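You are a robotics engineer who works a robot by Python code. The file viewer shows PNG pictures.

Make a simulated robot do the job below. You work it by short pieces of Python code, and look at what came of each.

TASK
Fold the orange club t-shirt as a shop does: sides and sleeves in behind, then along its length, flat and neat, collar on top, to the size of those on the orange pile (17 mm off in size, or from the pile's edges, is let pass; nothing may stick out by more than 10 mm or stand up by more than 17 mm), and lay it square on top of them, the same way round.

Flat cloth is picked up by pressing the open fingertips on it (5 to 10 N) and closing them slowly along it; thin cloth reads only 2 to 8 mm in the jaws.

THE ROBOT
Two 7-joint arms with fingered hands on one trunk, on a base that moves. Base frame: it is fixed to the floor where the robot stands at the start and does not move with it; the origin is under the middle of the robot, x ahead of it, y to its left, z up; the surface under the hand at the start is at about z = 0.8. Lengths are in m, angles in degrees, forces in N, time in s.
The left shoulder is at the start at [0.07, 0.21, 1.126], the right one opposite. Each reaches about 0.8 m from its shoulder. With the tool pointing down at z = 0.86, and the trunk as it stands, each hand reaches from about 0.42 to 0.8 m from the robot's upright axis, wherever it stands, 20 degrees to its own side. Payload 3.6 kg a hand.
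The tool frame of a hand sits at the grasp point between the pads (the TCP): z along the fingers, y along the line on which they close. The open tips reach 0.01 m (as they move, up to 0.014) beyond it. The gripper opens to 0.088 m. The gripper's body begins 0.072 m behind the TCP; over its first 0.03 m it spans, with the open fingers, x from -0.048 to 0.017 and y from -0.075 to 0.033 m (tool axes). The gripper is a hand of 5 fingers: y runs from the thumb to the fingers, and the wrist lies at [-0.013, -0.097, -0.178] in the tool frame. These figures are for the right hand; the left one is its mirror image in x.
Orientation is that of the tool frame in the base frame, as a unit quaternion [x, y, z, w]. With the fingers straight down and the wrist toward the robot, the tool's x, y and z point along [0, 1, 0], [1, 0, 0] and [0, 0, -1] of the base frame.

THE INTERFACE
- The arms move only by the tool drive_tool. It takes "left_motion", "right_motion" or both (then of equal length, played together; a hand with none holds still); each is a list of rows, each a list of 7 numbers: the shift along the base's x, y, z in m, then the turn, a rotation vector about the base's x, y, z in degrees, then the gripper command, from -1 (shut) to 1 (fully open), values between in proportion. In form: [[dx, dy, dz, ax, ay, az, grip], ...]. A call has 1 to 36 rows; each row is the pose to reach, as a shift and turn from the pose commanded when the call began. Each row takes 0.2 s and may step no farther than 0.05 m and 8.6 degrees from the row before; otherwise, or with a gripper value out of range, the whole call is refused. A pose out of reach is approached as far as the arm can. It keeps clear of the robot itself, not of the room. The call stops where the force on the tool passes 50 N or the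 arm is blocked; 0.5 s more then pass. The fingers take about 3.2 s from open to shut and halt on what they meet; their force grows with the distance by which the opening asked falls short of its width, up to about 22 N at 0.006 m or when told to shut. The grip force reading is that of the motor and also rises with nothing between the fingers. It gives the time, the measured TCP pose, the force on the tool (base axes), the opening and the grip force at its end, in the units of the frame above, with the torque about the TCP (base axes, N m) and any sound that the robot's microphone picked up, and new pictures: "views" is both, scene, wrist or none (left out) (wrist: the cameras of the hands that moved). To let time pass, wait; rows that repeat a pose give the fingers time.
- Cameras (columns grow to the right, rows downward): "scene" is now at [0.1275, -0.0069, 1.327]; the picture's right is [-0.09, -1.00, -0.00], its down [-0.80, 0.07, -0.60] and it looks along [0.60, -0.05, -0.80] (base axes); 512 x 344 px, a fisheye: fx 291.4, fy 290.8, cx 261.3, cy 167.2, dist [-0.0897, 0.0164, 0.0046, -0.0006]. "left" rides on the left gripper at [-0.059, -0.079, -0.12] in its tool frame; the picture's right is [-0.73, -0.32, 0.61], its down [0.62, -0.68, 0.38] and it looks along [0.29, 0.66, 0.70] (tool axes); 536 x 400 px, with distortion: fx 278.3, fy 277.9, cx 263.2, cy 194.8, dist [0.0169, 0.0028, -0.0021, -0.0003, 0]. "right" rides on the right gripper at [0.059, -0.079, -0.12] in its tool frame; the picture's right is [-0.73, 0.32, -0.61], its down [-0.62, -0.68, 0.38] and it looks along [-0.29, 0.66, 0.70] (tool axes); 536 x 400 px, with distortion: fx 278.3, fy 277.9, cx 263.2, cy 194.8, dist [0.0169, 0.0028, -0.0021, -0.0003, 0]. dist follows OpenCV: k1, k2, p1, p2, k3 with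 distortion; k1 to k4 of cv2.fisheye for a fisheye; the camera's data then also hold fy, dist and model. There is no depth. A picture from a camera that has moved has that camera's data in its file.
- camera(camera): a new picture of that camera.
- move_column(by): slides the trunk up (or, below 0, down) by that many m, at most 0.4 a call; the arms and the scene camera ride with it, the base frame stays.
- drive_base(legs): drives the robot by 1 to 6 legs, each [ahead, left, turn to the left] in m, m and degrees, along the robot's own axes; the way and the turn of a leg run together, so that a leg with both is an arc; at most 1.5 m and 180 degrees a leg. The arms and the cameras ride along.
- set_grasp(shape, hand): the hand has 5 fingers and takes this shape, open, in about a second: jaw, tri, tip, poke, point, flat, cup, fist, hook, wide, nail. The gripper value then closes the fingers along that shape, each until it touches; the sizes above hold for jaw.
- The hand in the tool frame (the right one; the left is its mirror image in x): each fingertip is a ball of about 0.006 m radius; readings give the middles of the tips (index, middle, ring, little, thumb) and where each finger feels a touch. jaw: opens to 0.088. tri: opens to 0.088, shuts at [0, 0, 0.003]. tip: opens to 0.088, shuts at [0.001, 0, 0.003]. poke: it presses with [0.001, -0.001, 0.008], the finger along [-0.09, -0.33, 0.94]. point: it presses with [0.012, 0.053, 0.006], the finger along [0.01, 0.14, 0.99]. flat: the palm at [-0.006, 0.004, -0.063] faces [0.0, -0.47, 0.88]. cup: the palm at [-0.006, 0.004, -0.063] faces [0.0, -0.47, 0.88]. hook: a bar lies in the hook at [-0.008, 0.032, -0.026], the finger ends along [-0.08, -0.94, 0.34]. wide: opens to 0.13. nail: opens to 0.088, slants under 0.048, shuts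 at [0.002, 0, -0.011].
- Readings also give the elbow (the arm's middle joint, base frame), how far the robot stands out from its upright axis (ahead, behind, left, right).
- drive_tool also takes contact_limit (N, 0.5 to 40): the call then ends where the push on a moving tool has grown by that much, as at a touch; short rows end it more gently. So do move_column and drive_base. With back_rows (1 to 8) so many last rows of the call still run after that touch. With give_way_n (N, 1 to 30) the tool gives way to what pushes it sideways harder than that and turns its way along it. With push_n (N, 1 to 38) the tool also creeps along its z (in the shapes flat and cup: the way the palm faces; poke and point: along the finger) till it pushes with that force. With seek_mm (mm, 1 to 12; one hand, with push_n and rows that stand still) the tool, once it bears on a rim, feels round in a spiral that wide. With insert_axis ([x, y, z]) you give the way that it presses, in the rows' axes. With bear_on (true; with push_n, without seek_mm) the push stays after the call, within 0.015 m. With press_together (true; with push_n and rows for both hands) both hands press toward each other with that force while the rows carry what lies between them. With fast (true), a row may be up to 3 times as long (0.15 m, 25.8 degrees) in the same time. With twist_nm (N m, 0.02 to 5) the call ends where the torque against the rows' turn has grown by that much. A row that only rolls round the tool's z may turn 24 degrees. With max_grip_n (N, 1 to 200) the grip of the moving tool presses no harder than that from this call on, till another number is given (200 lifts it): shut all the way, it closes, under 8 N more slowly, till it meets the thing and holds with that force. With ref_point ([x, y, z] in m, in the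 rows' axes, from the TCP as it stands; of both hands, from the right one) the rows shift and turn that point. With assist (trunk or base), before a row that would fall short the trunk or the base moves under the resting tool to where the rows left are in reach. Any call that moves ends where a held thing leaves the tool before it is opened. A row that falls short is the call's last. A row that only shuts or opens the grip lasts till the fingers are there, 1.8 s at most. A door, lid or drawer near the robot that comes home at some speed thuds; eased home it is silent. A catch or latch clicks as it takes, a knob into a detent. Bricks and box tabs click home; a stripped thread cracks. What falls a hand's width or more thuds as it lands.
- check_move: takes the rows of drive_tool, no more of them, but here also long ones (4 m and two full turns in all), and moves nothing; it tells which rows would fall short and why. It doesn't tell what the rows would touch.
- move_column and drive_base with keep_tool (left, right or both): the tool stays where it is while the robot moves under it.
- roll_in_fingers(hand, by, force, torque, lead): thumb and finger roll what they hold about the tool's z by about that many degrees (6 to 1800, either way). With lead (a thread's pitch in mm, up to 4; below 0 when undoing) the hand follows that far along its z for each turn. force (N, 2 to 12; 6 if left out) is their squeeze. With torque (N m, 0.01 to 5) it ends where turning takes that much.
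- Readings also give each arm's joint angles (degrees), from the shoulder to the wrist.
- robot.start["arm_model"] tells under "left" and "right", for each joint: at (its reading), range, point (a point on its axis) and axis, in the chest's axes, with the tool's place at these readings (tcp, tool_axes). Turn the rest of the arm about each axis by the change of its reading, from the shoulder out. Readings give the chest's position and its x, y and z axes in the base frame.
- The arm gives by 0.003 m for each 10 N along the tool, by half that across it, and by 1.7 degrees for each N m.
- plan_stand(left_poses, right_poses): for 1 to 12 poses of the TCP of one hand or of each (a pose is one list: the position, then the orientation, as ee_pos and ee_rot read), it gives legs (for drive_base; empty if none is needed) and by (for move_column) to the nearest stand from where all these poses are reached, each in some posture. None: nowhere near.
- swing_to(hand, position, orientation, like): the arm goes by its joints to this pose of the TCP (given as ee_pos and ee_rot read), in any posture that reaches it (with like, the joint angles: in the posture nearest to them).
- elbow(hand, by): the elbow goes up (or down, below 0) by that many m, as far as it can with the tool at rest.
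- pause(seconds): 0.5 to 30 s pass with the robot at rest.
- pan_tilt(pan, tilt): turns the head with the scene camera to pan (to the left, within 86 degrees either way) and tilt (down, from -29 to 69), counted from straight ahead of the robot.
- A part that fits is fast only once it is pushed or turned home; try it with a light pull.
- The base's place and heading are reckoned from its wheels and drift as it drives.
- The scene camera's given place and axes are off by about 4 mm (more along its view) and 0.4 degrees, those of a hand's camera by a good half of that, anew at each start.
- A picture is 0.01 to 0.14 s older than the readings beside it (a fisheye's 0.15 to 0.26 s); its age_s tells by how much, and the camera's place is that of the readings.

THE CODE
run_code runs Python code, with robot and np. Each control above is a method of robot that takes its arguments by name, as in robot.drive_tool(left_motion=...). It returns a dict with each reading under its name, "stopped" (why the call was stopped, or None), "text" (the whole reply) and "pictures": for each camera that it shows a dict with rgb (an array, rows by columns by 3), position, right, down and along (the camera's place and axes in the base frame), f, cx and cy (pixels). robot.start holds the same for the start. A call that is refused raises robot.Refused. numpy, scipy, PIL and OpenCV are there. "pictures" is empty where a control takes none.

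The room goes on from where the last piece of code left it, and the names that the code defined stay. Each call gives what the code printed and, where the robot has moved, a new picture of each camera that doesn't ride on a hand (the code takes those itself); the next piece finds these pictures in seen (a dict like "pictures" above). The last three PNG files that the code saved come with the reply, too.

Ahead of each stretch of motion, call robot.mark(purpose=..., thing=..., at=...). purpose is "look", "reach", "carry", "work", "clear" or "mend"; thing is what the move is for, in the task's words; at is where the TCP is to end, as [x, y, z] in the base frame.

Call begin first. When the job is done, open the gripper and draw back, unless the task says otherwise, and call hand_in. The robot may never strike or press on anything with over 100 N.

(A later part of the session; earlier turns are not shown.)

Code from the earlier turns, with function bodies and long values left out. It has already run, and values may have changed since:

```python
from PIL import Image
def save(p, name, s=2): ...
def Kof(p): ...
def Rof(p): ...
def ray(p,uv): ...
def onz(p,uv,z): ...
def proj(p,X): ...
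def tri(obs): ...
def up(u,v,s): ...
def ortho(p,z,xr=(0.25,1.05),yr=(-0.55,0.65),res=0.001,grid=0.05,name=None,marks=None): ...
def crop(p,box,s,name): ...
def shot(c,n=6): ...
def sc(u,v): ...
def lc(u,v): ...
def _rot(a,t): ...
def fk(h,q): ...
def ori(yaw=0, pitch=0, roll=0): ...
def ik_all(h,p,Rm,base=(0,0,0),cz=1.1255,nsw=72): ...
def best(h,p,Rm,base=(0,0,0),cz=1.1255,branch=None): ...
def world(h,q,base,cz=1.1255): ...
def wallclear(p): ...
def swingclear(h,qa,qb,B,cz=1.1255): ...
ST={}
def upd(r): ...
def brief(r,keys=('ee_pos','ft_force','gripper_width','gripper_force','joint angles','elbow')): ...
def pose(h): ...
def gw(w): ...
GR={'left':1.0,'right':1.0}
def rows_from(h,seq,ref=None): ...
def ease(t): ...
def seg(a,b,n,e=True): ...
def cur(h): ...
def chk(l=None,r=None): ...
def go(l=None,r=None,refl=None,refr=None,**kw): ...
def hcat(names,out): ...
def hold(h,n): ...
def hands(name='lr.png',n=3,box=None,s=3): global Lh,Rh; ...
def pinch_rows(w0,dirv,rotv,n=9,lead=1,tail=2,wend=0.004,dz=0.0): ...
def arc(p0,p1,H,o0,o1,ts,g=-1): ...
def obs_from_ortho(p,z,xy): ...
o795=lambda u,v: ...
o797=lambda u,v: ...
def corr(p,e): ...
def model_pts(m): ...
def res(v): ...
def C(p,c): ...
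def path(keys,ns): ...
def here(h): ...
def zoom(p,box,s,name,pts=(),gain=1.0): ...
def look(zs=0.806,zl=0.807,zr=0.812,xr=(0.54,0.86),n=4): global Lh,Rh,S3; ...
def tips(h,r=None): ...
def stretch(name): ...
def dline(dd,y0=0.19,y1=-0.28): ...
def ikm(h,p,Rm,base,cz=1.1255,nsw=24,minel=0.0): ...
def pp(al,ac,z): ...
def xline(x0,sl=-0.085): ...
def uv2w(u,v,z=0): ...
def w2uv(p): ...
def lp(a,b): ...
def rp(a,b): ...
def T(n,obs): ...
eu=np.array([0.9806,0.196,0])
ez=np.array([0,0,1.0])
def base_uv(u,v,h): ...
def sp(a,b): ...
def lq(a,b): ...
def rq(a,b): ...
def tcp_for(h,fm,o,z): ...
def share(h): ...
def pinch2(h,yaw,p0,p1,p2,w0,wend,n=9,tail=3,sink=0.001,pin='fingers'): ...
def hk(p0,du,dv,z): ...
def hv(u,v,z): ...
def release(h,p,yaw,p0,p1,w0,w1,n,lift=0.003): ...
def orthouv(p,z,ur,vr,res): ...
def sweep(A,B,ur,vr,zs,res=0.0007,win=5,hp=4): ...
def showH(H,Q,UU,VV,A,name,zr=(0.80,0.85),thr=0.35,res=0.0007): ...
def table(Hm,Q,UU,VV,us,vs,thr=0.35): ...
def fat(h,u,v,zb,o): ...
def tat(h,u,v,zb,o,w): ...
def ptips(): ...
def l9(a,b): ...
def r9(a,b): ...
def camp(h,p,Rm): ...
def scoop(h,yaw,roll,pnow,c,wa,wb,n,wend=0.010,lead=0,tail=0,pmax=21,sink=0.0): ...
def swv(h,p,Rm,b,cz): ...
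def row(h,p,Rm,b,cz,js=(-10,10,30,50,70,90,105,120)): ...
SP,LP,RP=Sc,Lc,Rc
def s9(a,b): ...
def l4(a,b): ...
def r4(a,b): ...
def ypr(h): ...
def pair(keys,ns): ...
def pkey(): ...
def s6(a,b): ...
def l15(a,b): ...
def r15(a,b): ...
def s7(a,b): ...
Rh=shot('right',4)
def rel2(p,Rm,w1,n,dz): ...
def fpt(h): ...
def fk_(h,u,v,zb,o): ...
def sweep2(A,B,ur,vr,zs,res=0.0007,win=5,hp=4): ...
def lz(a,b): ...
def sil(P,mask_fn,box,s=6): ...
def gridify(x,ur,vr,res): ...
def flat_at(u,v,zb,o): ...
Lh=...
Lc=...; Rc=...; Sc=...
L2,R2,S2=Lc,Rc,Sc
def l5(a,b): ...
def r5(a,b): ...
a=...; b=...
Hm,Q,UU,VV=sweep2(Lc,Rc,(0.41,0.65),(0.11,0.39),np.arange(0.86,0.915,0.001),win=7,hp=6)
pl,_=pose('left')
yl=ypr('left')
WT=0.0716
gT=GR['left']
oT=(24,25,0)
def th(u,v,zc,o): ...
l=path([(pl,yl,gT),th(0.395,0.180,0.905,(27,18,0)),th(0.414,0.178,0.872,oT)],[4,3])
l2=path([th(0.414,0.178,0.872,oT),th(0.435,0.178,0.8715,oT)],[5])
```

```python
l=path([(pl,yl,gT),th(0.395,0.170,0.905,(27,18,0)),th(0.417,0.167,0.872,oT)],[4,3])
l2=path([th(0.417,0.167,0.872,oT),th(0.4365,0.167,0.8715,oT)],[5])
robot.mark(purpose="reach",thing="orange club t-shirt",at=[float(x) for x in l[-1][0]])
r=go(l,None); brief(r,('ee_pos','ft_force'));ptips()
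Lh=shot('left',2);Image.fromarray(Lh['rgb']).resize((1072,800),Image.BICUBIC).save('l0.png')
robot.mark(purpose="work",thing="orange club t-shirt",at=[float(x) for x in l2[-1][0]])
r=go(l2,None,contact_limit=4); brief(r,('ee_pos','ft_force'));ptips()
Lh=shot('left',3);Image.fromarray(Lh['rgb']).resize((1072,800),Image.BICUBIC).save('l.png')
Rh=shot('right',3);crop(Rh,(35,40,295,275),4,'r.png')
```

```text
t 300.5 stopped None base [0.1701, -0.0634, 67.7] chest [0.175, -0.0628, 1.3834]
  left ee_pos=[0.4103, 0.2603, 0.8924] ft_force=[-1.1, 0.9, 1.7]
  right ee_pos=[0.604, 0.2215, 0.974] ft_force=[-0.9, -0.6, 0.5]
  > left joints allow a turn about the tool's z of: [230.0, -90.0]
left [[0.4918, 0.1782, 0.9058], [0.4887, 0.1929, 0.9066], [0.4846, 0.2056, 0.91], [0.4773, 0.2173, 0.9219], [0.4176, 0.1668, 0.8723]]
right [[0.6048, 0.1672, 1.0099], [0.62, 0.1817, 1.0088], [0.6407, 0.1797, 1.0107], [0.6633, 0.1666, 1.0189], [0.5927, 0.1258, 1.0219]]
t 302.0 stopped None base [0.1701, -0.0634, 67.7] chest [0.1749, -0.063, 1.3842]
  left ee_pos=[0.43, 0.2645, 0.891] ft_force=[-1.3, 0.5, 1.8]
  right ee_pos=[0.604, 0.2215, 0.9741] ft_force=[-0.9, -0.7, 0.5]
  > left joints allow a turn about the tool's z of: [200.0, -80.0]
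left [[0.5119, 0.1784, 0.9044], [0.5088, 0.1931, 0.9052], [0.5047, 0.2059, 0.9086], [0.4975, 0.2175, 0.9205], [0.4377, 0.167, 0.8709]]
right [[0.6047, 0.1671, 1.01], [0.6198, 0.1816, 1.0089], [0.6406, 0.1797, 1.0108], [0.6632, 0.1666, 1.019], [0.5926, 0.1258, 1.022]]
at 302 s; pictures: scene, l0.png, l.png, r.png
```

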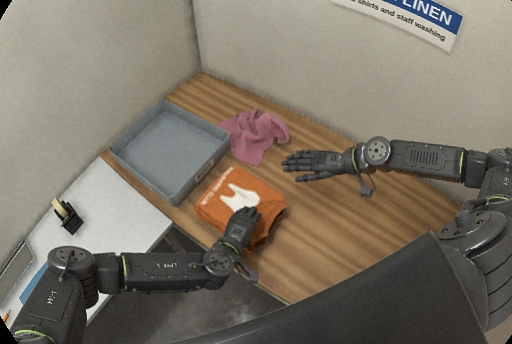

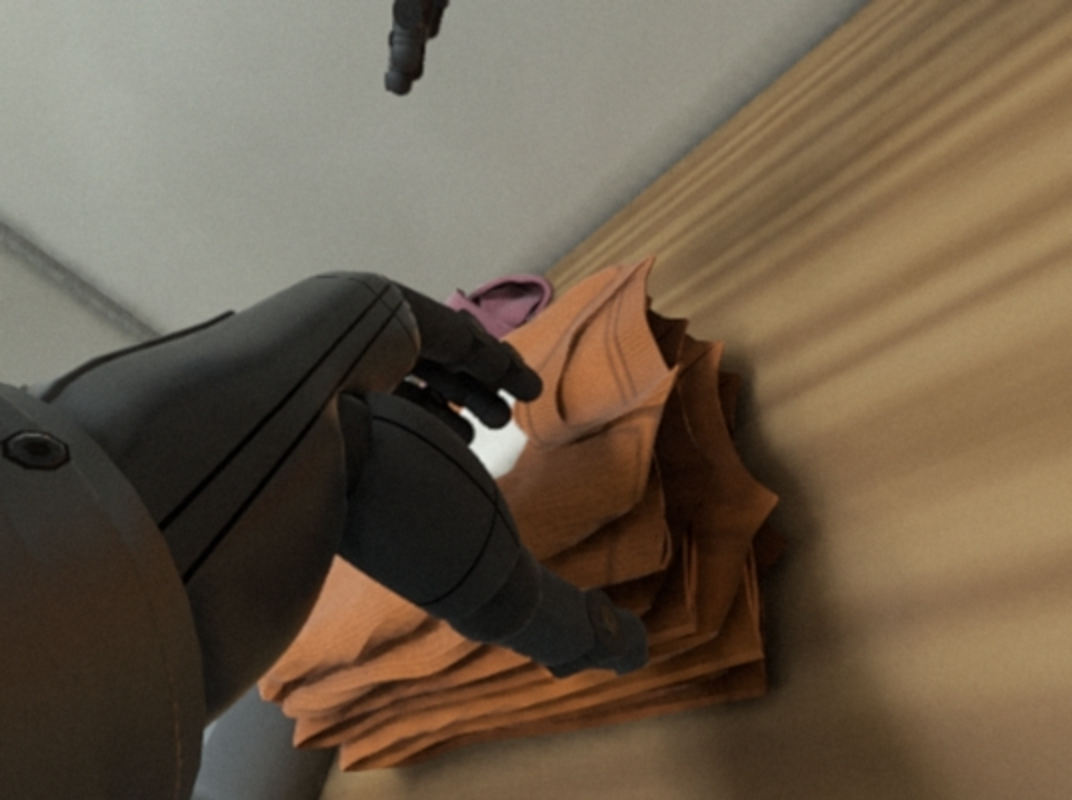

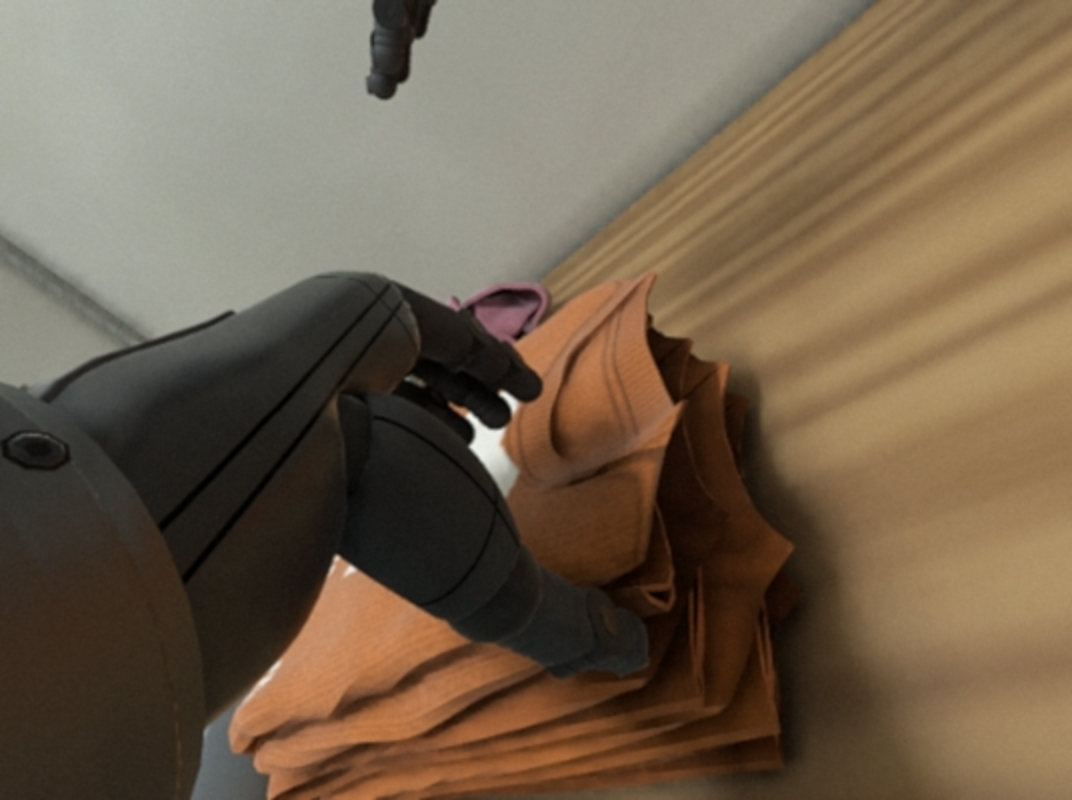

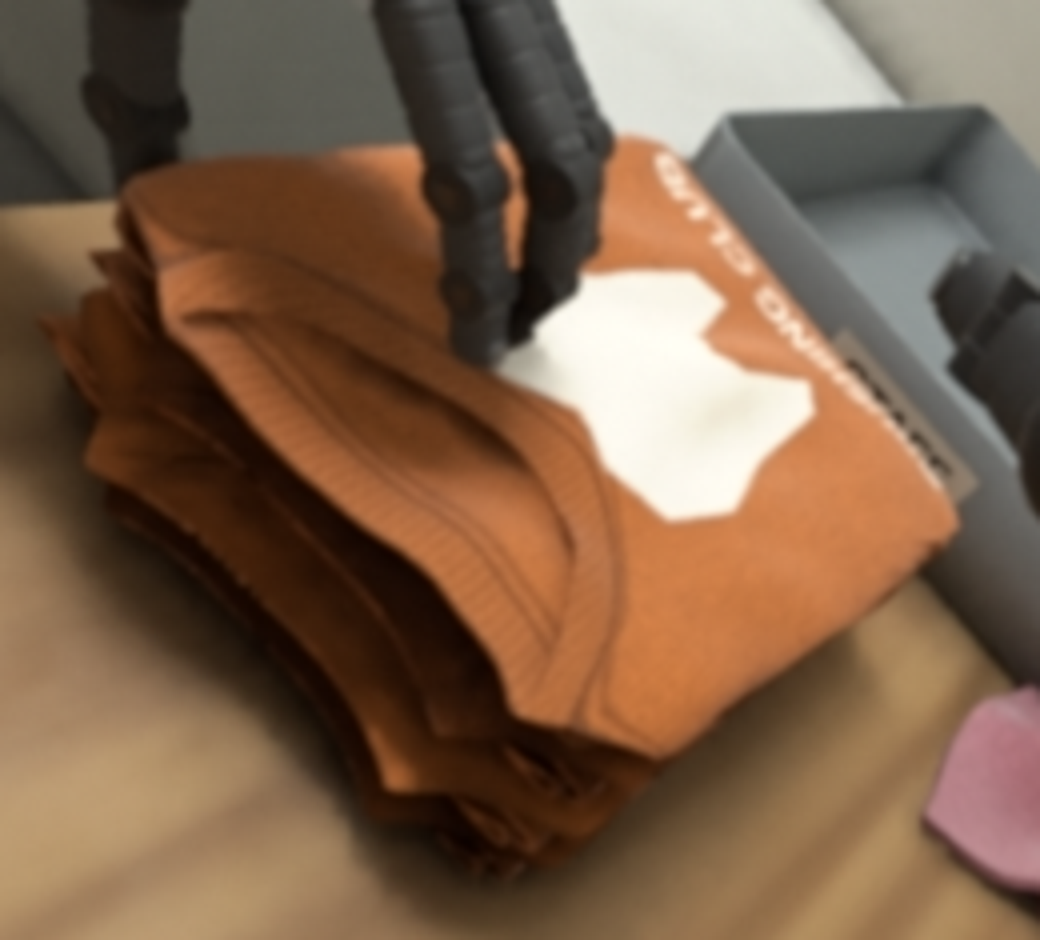

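```python
pl,_=pose('left');yl=ypr('left')
PLk=uv2w(0.335,0.215,0.985)
l=path([(pl,yl,gT),(pl-0.022*eu+0.004*ez,(24,24,0),gT),(uv2w(0.40,0.19,0.935),(28,14,0),0.8),(PLk,(33,2,0),1.0)],[2,3,4])
t=chk(l,None);print(t)
if t.startswith('every'):
    robot.mark(purpose="clear",thing="orange club t-shirt",at=[float(x) for x in PLk])
    r=go(l,None); brief(r,('ee_pos','gripper_width'))
    Lh=shot('left',8);Rh=shot('right',8);Lc=C(Lh,'left');Rc=C(Rh,'right');S=shot('scene',8);Sc=C(S,'scene')
    crop(Lh,(210,15,430,235),5,'l.png');crop(Rh,(35,60,295,275),5,'r.png')
    a,_,_=orthouv(Sc,0.880,(0.40,0.66),(0.10,0.40),0.0003);b,_,_=orthouv(SP,0.8525,(0.40,0.66),(0.10,0.40),0.0003)
    Image.fromarray(np.hstack([gridify(a,(0.40,0.66),(0.10,0.40),0.0003),gridify(b,(0.40,0.66),(0.10,0.40),0.0003)])).resize((1600,694),Image.BICUBIC).save('cmp3.png')
```

```text
every row is in reach
left fingertips at the last pose, as now bent (base frame): [[0.323, 0.295, 0.983], [0.316, 0.307, 0.983], [0.308, 0.318, 0.987], [0.301, 0.33, 1.0], [0.251, 0.254, 0.98]]
t 304.4 stopped None base [0.1701, -0.0634, 67.7] chest [0.1743, -0.0626, 1.3829]
  left ee_pos=[0.2863, 0.2769, 0.9855] gripper_width=0.0832
  right ee_pos=[0.6038, 0.2216, 0.9741] gripper_width=0.0806
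  > left joints allow a turn about the tool's z of: [340.0, -20.0]
at 304 s; pictures: scene, l.png, r.png, cmp3.png
```

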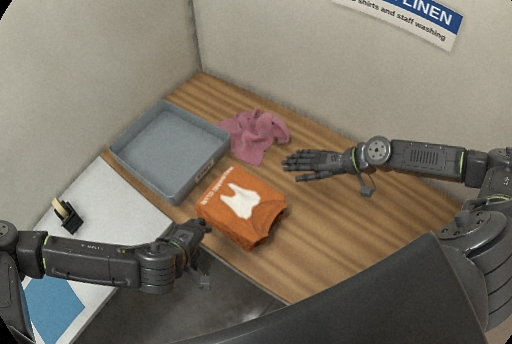

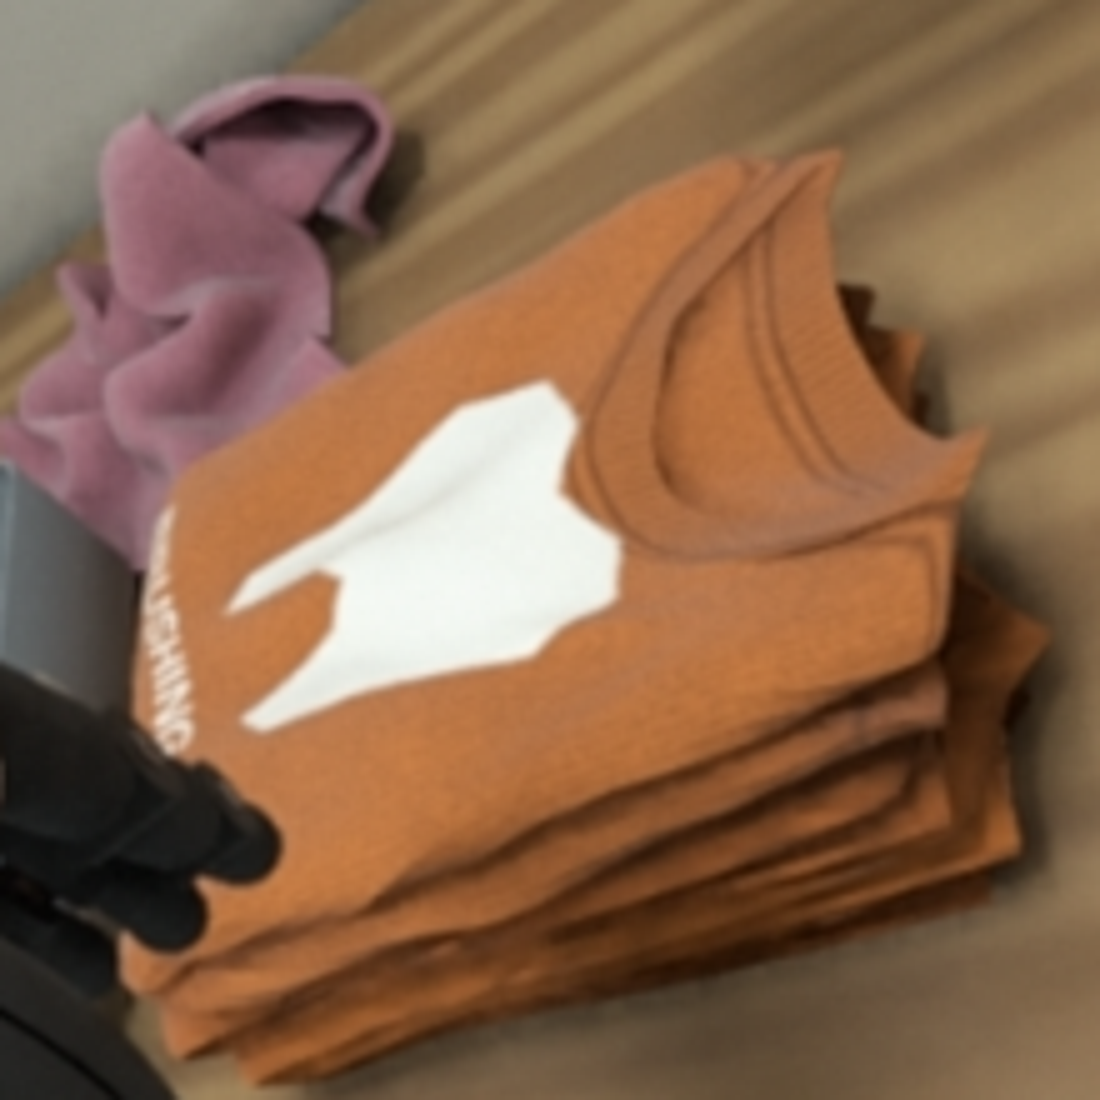

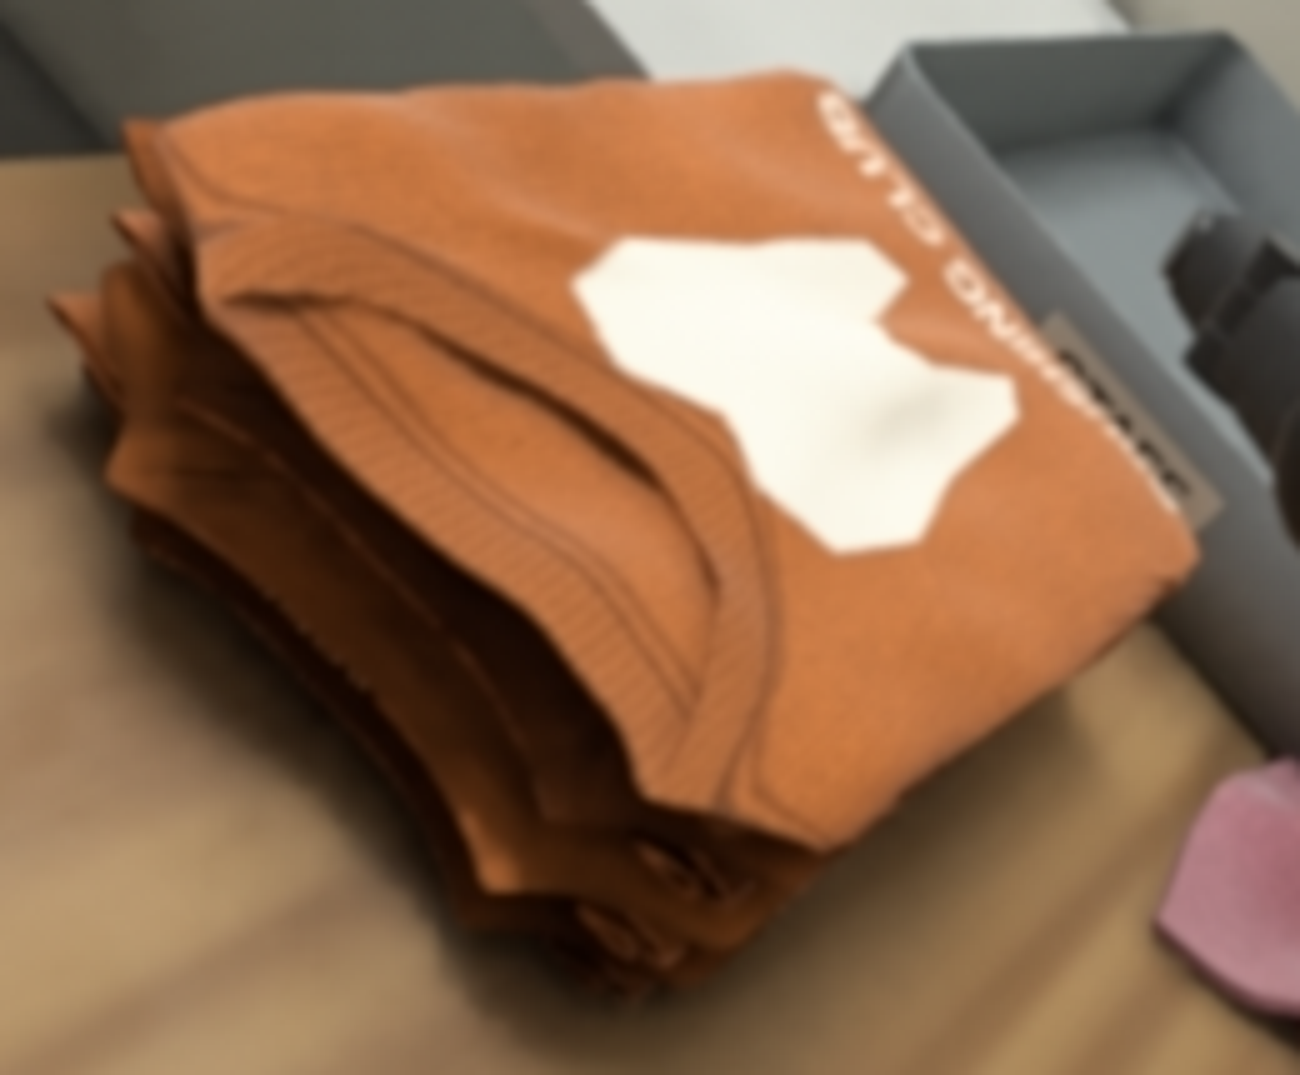

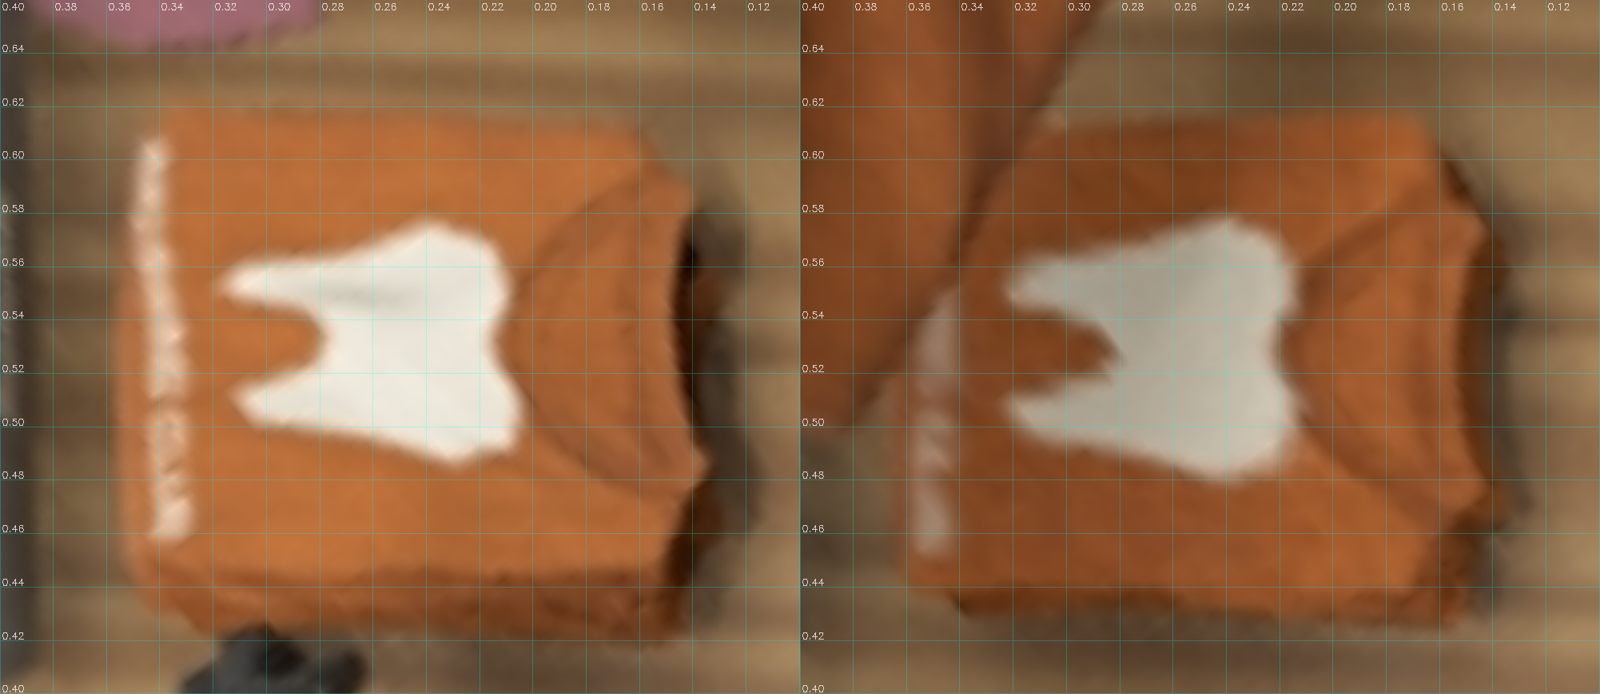

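```python
from PIL import Image
r = robot.camera(camera="scene")
p = r["pictures"]["scene"]
im = Image.fromarray(p["rgb"]); im.resize((1536,1032), Image.LANCZOS).save("final_scene.png")
r2 = robot.camera(camera="left")
Image.fromarray(r2["pictures"]["left"]["rgb"]).resize((1072,800), Image.LANCZOS).save("final_left.png")
r3 = robot.camera(camera="right")
Image.fromarray(r3["pictures"]["right"]["rgb"]).resize((1072,800), Image.LANCZOS).save("final_right.png")
print(r["text"][:1500])
```

```text
taken
at 304 s; pictures: final_scene.png, final_left.png, final_right.png
```

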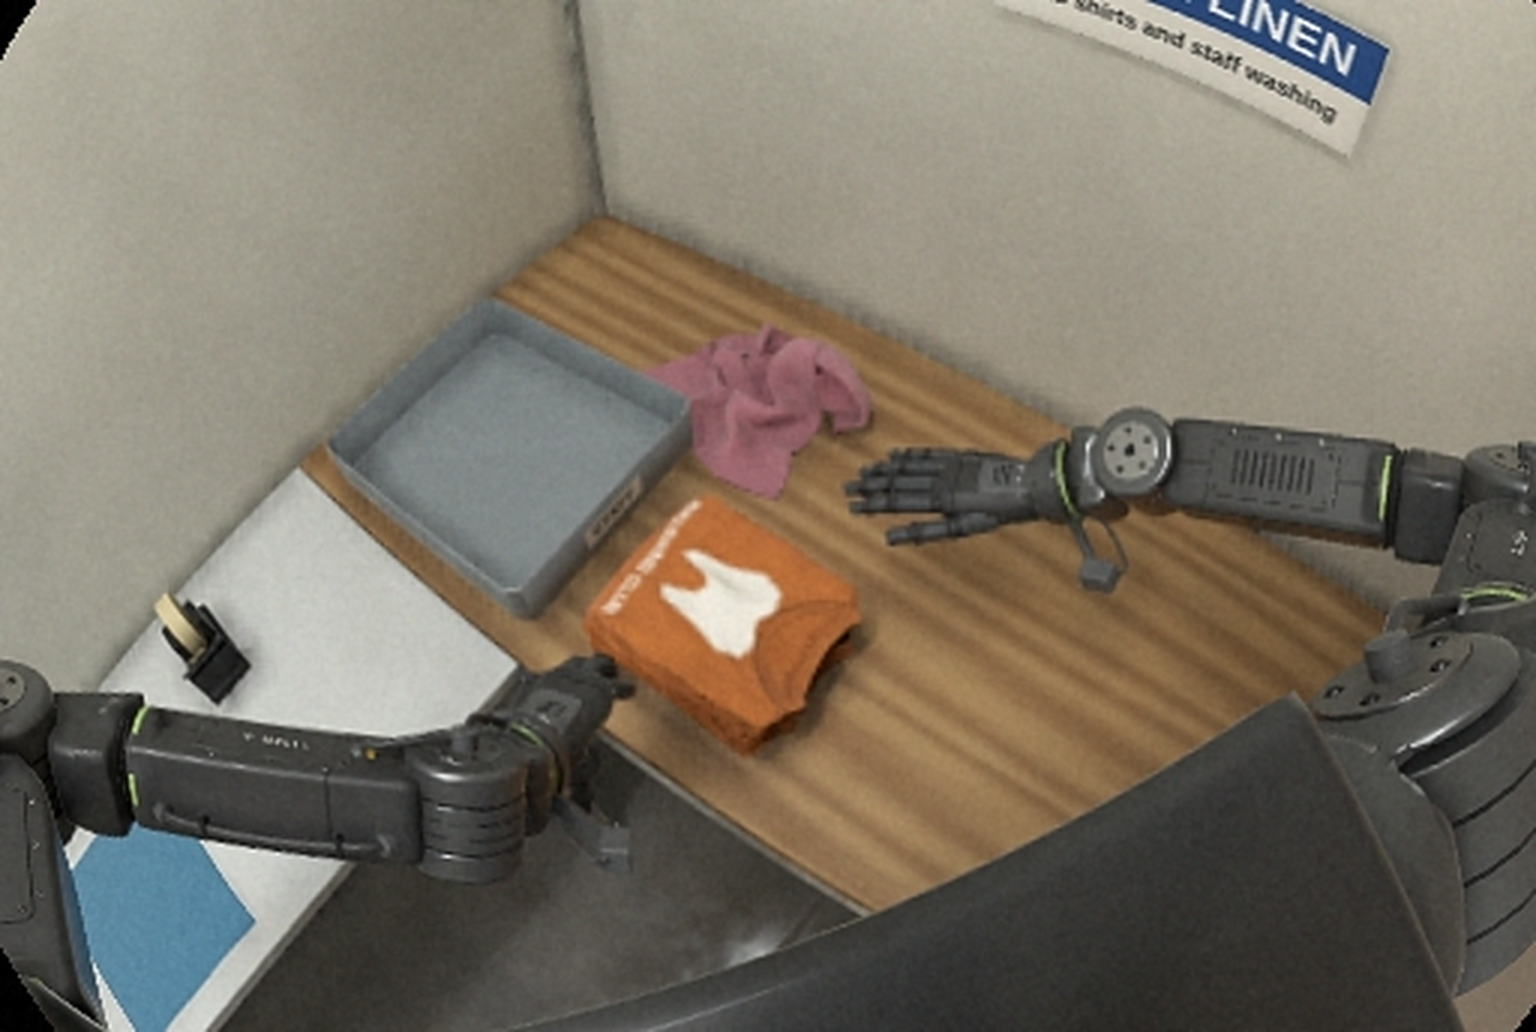

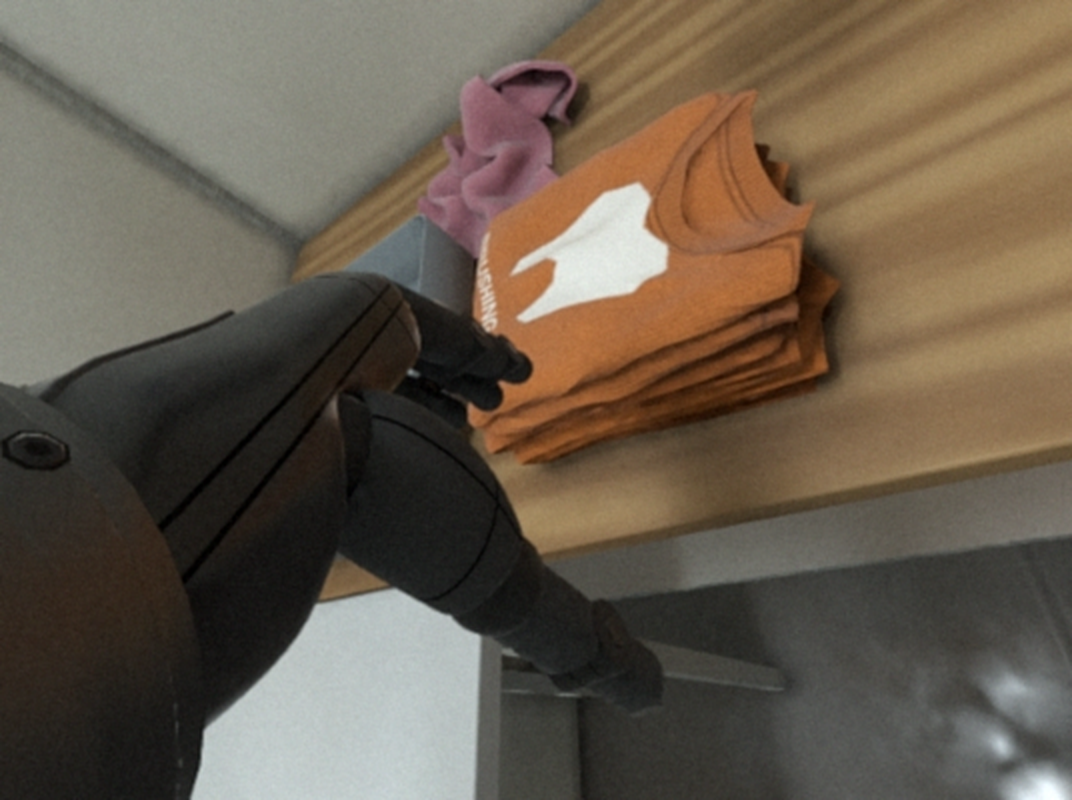

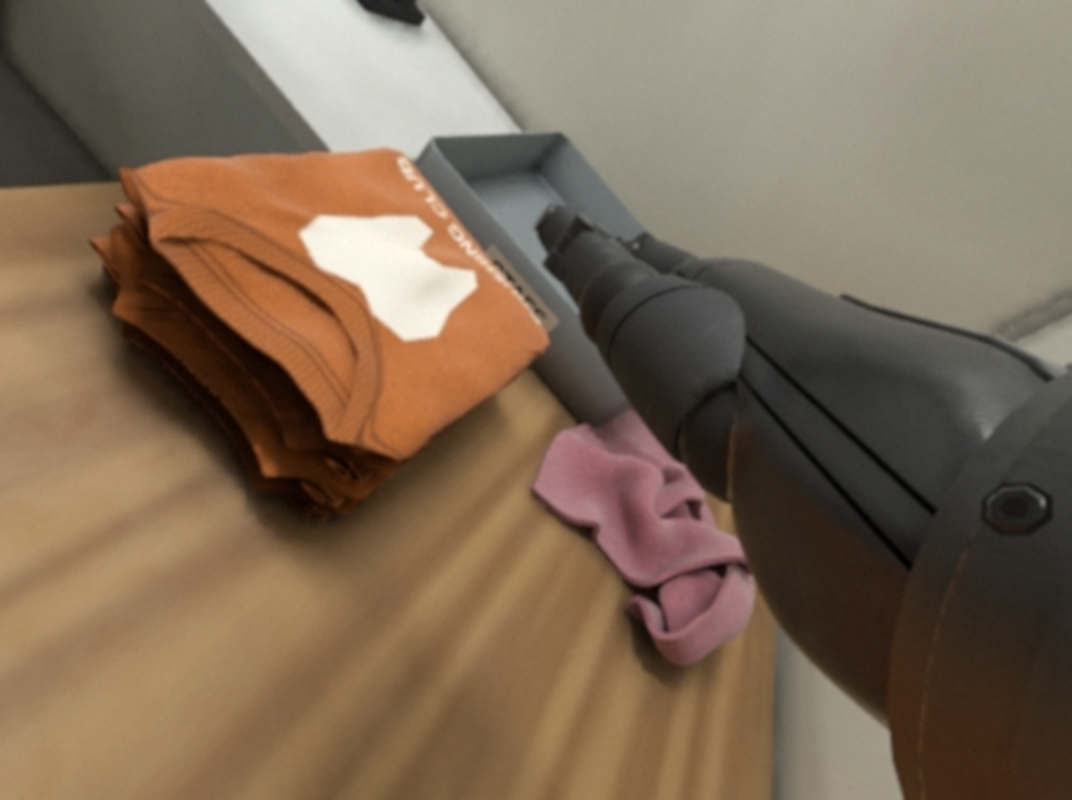

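Request:
hand_in()

```text
Handed in.
```

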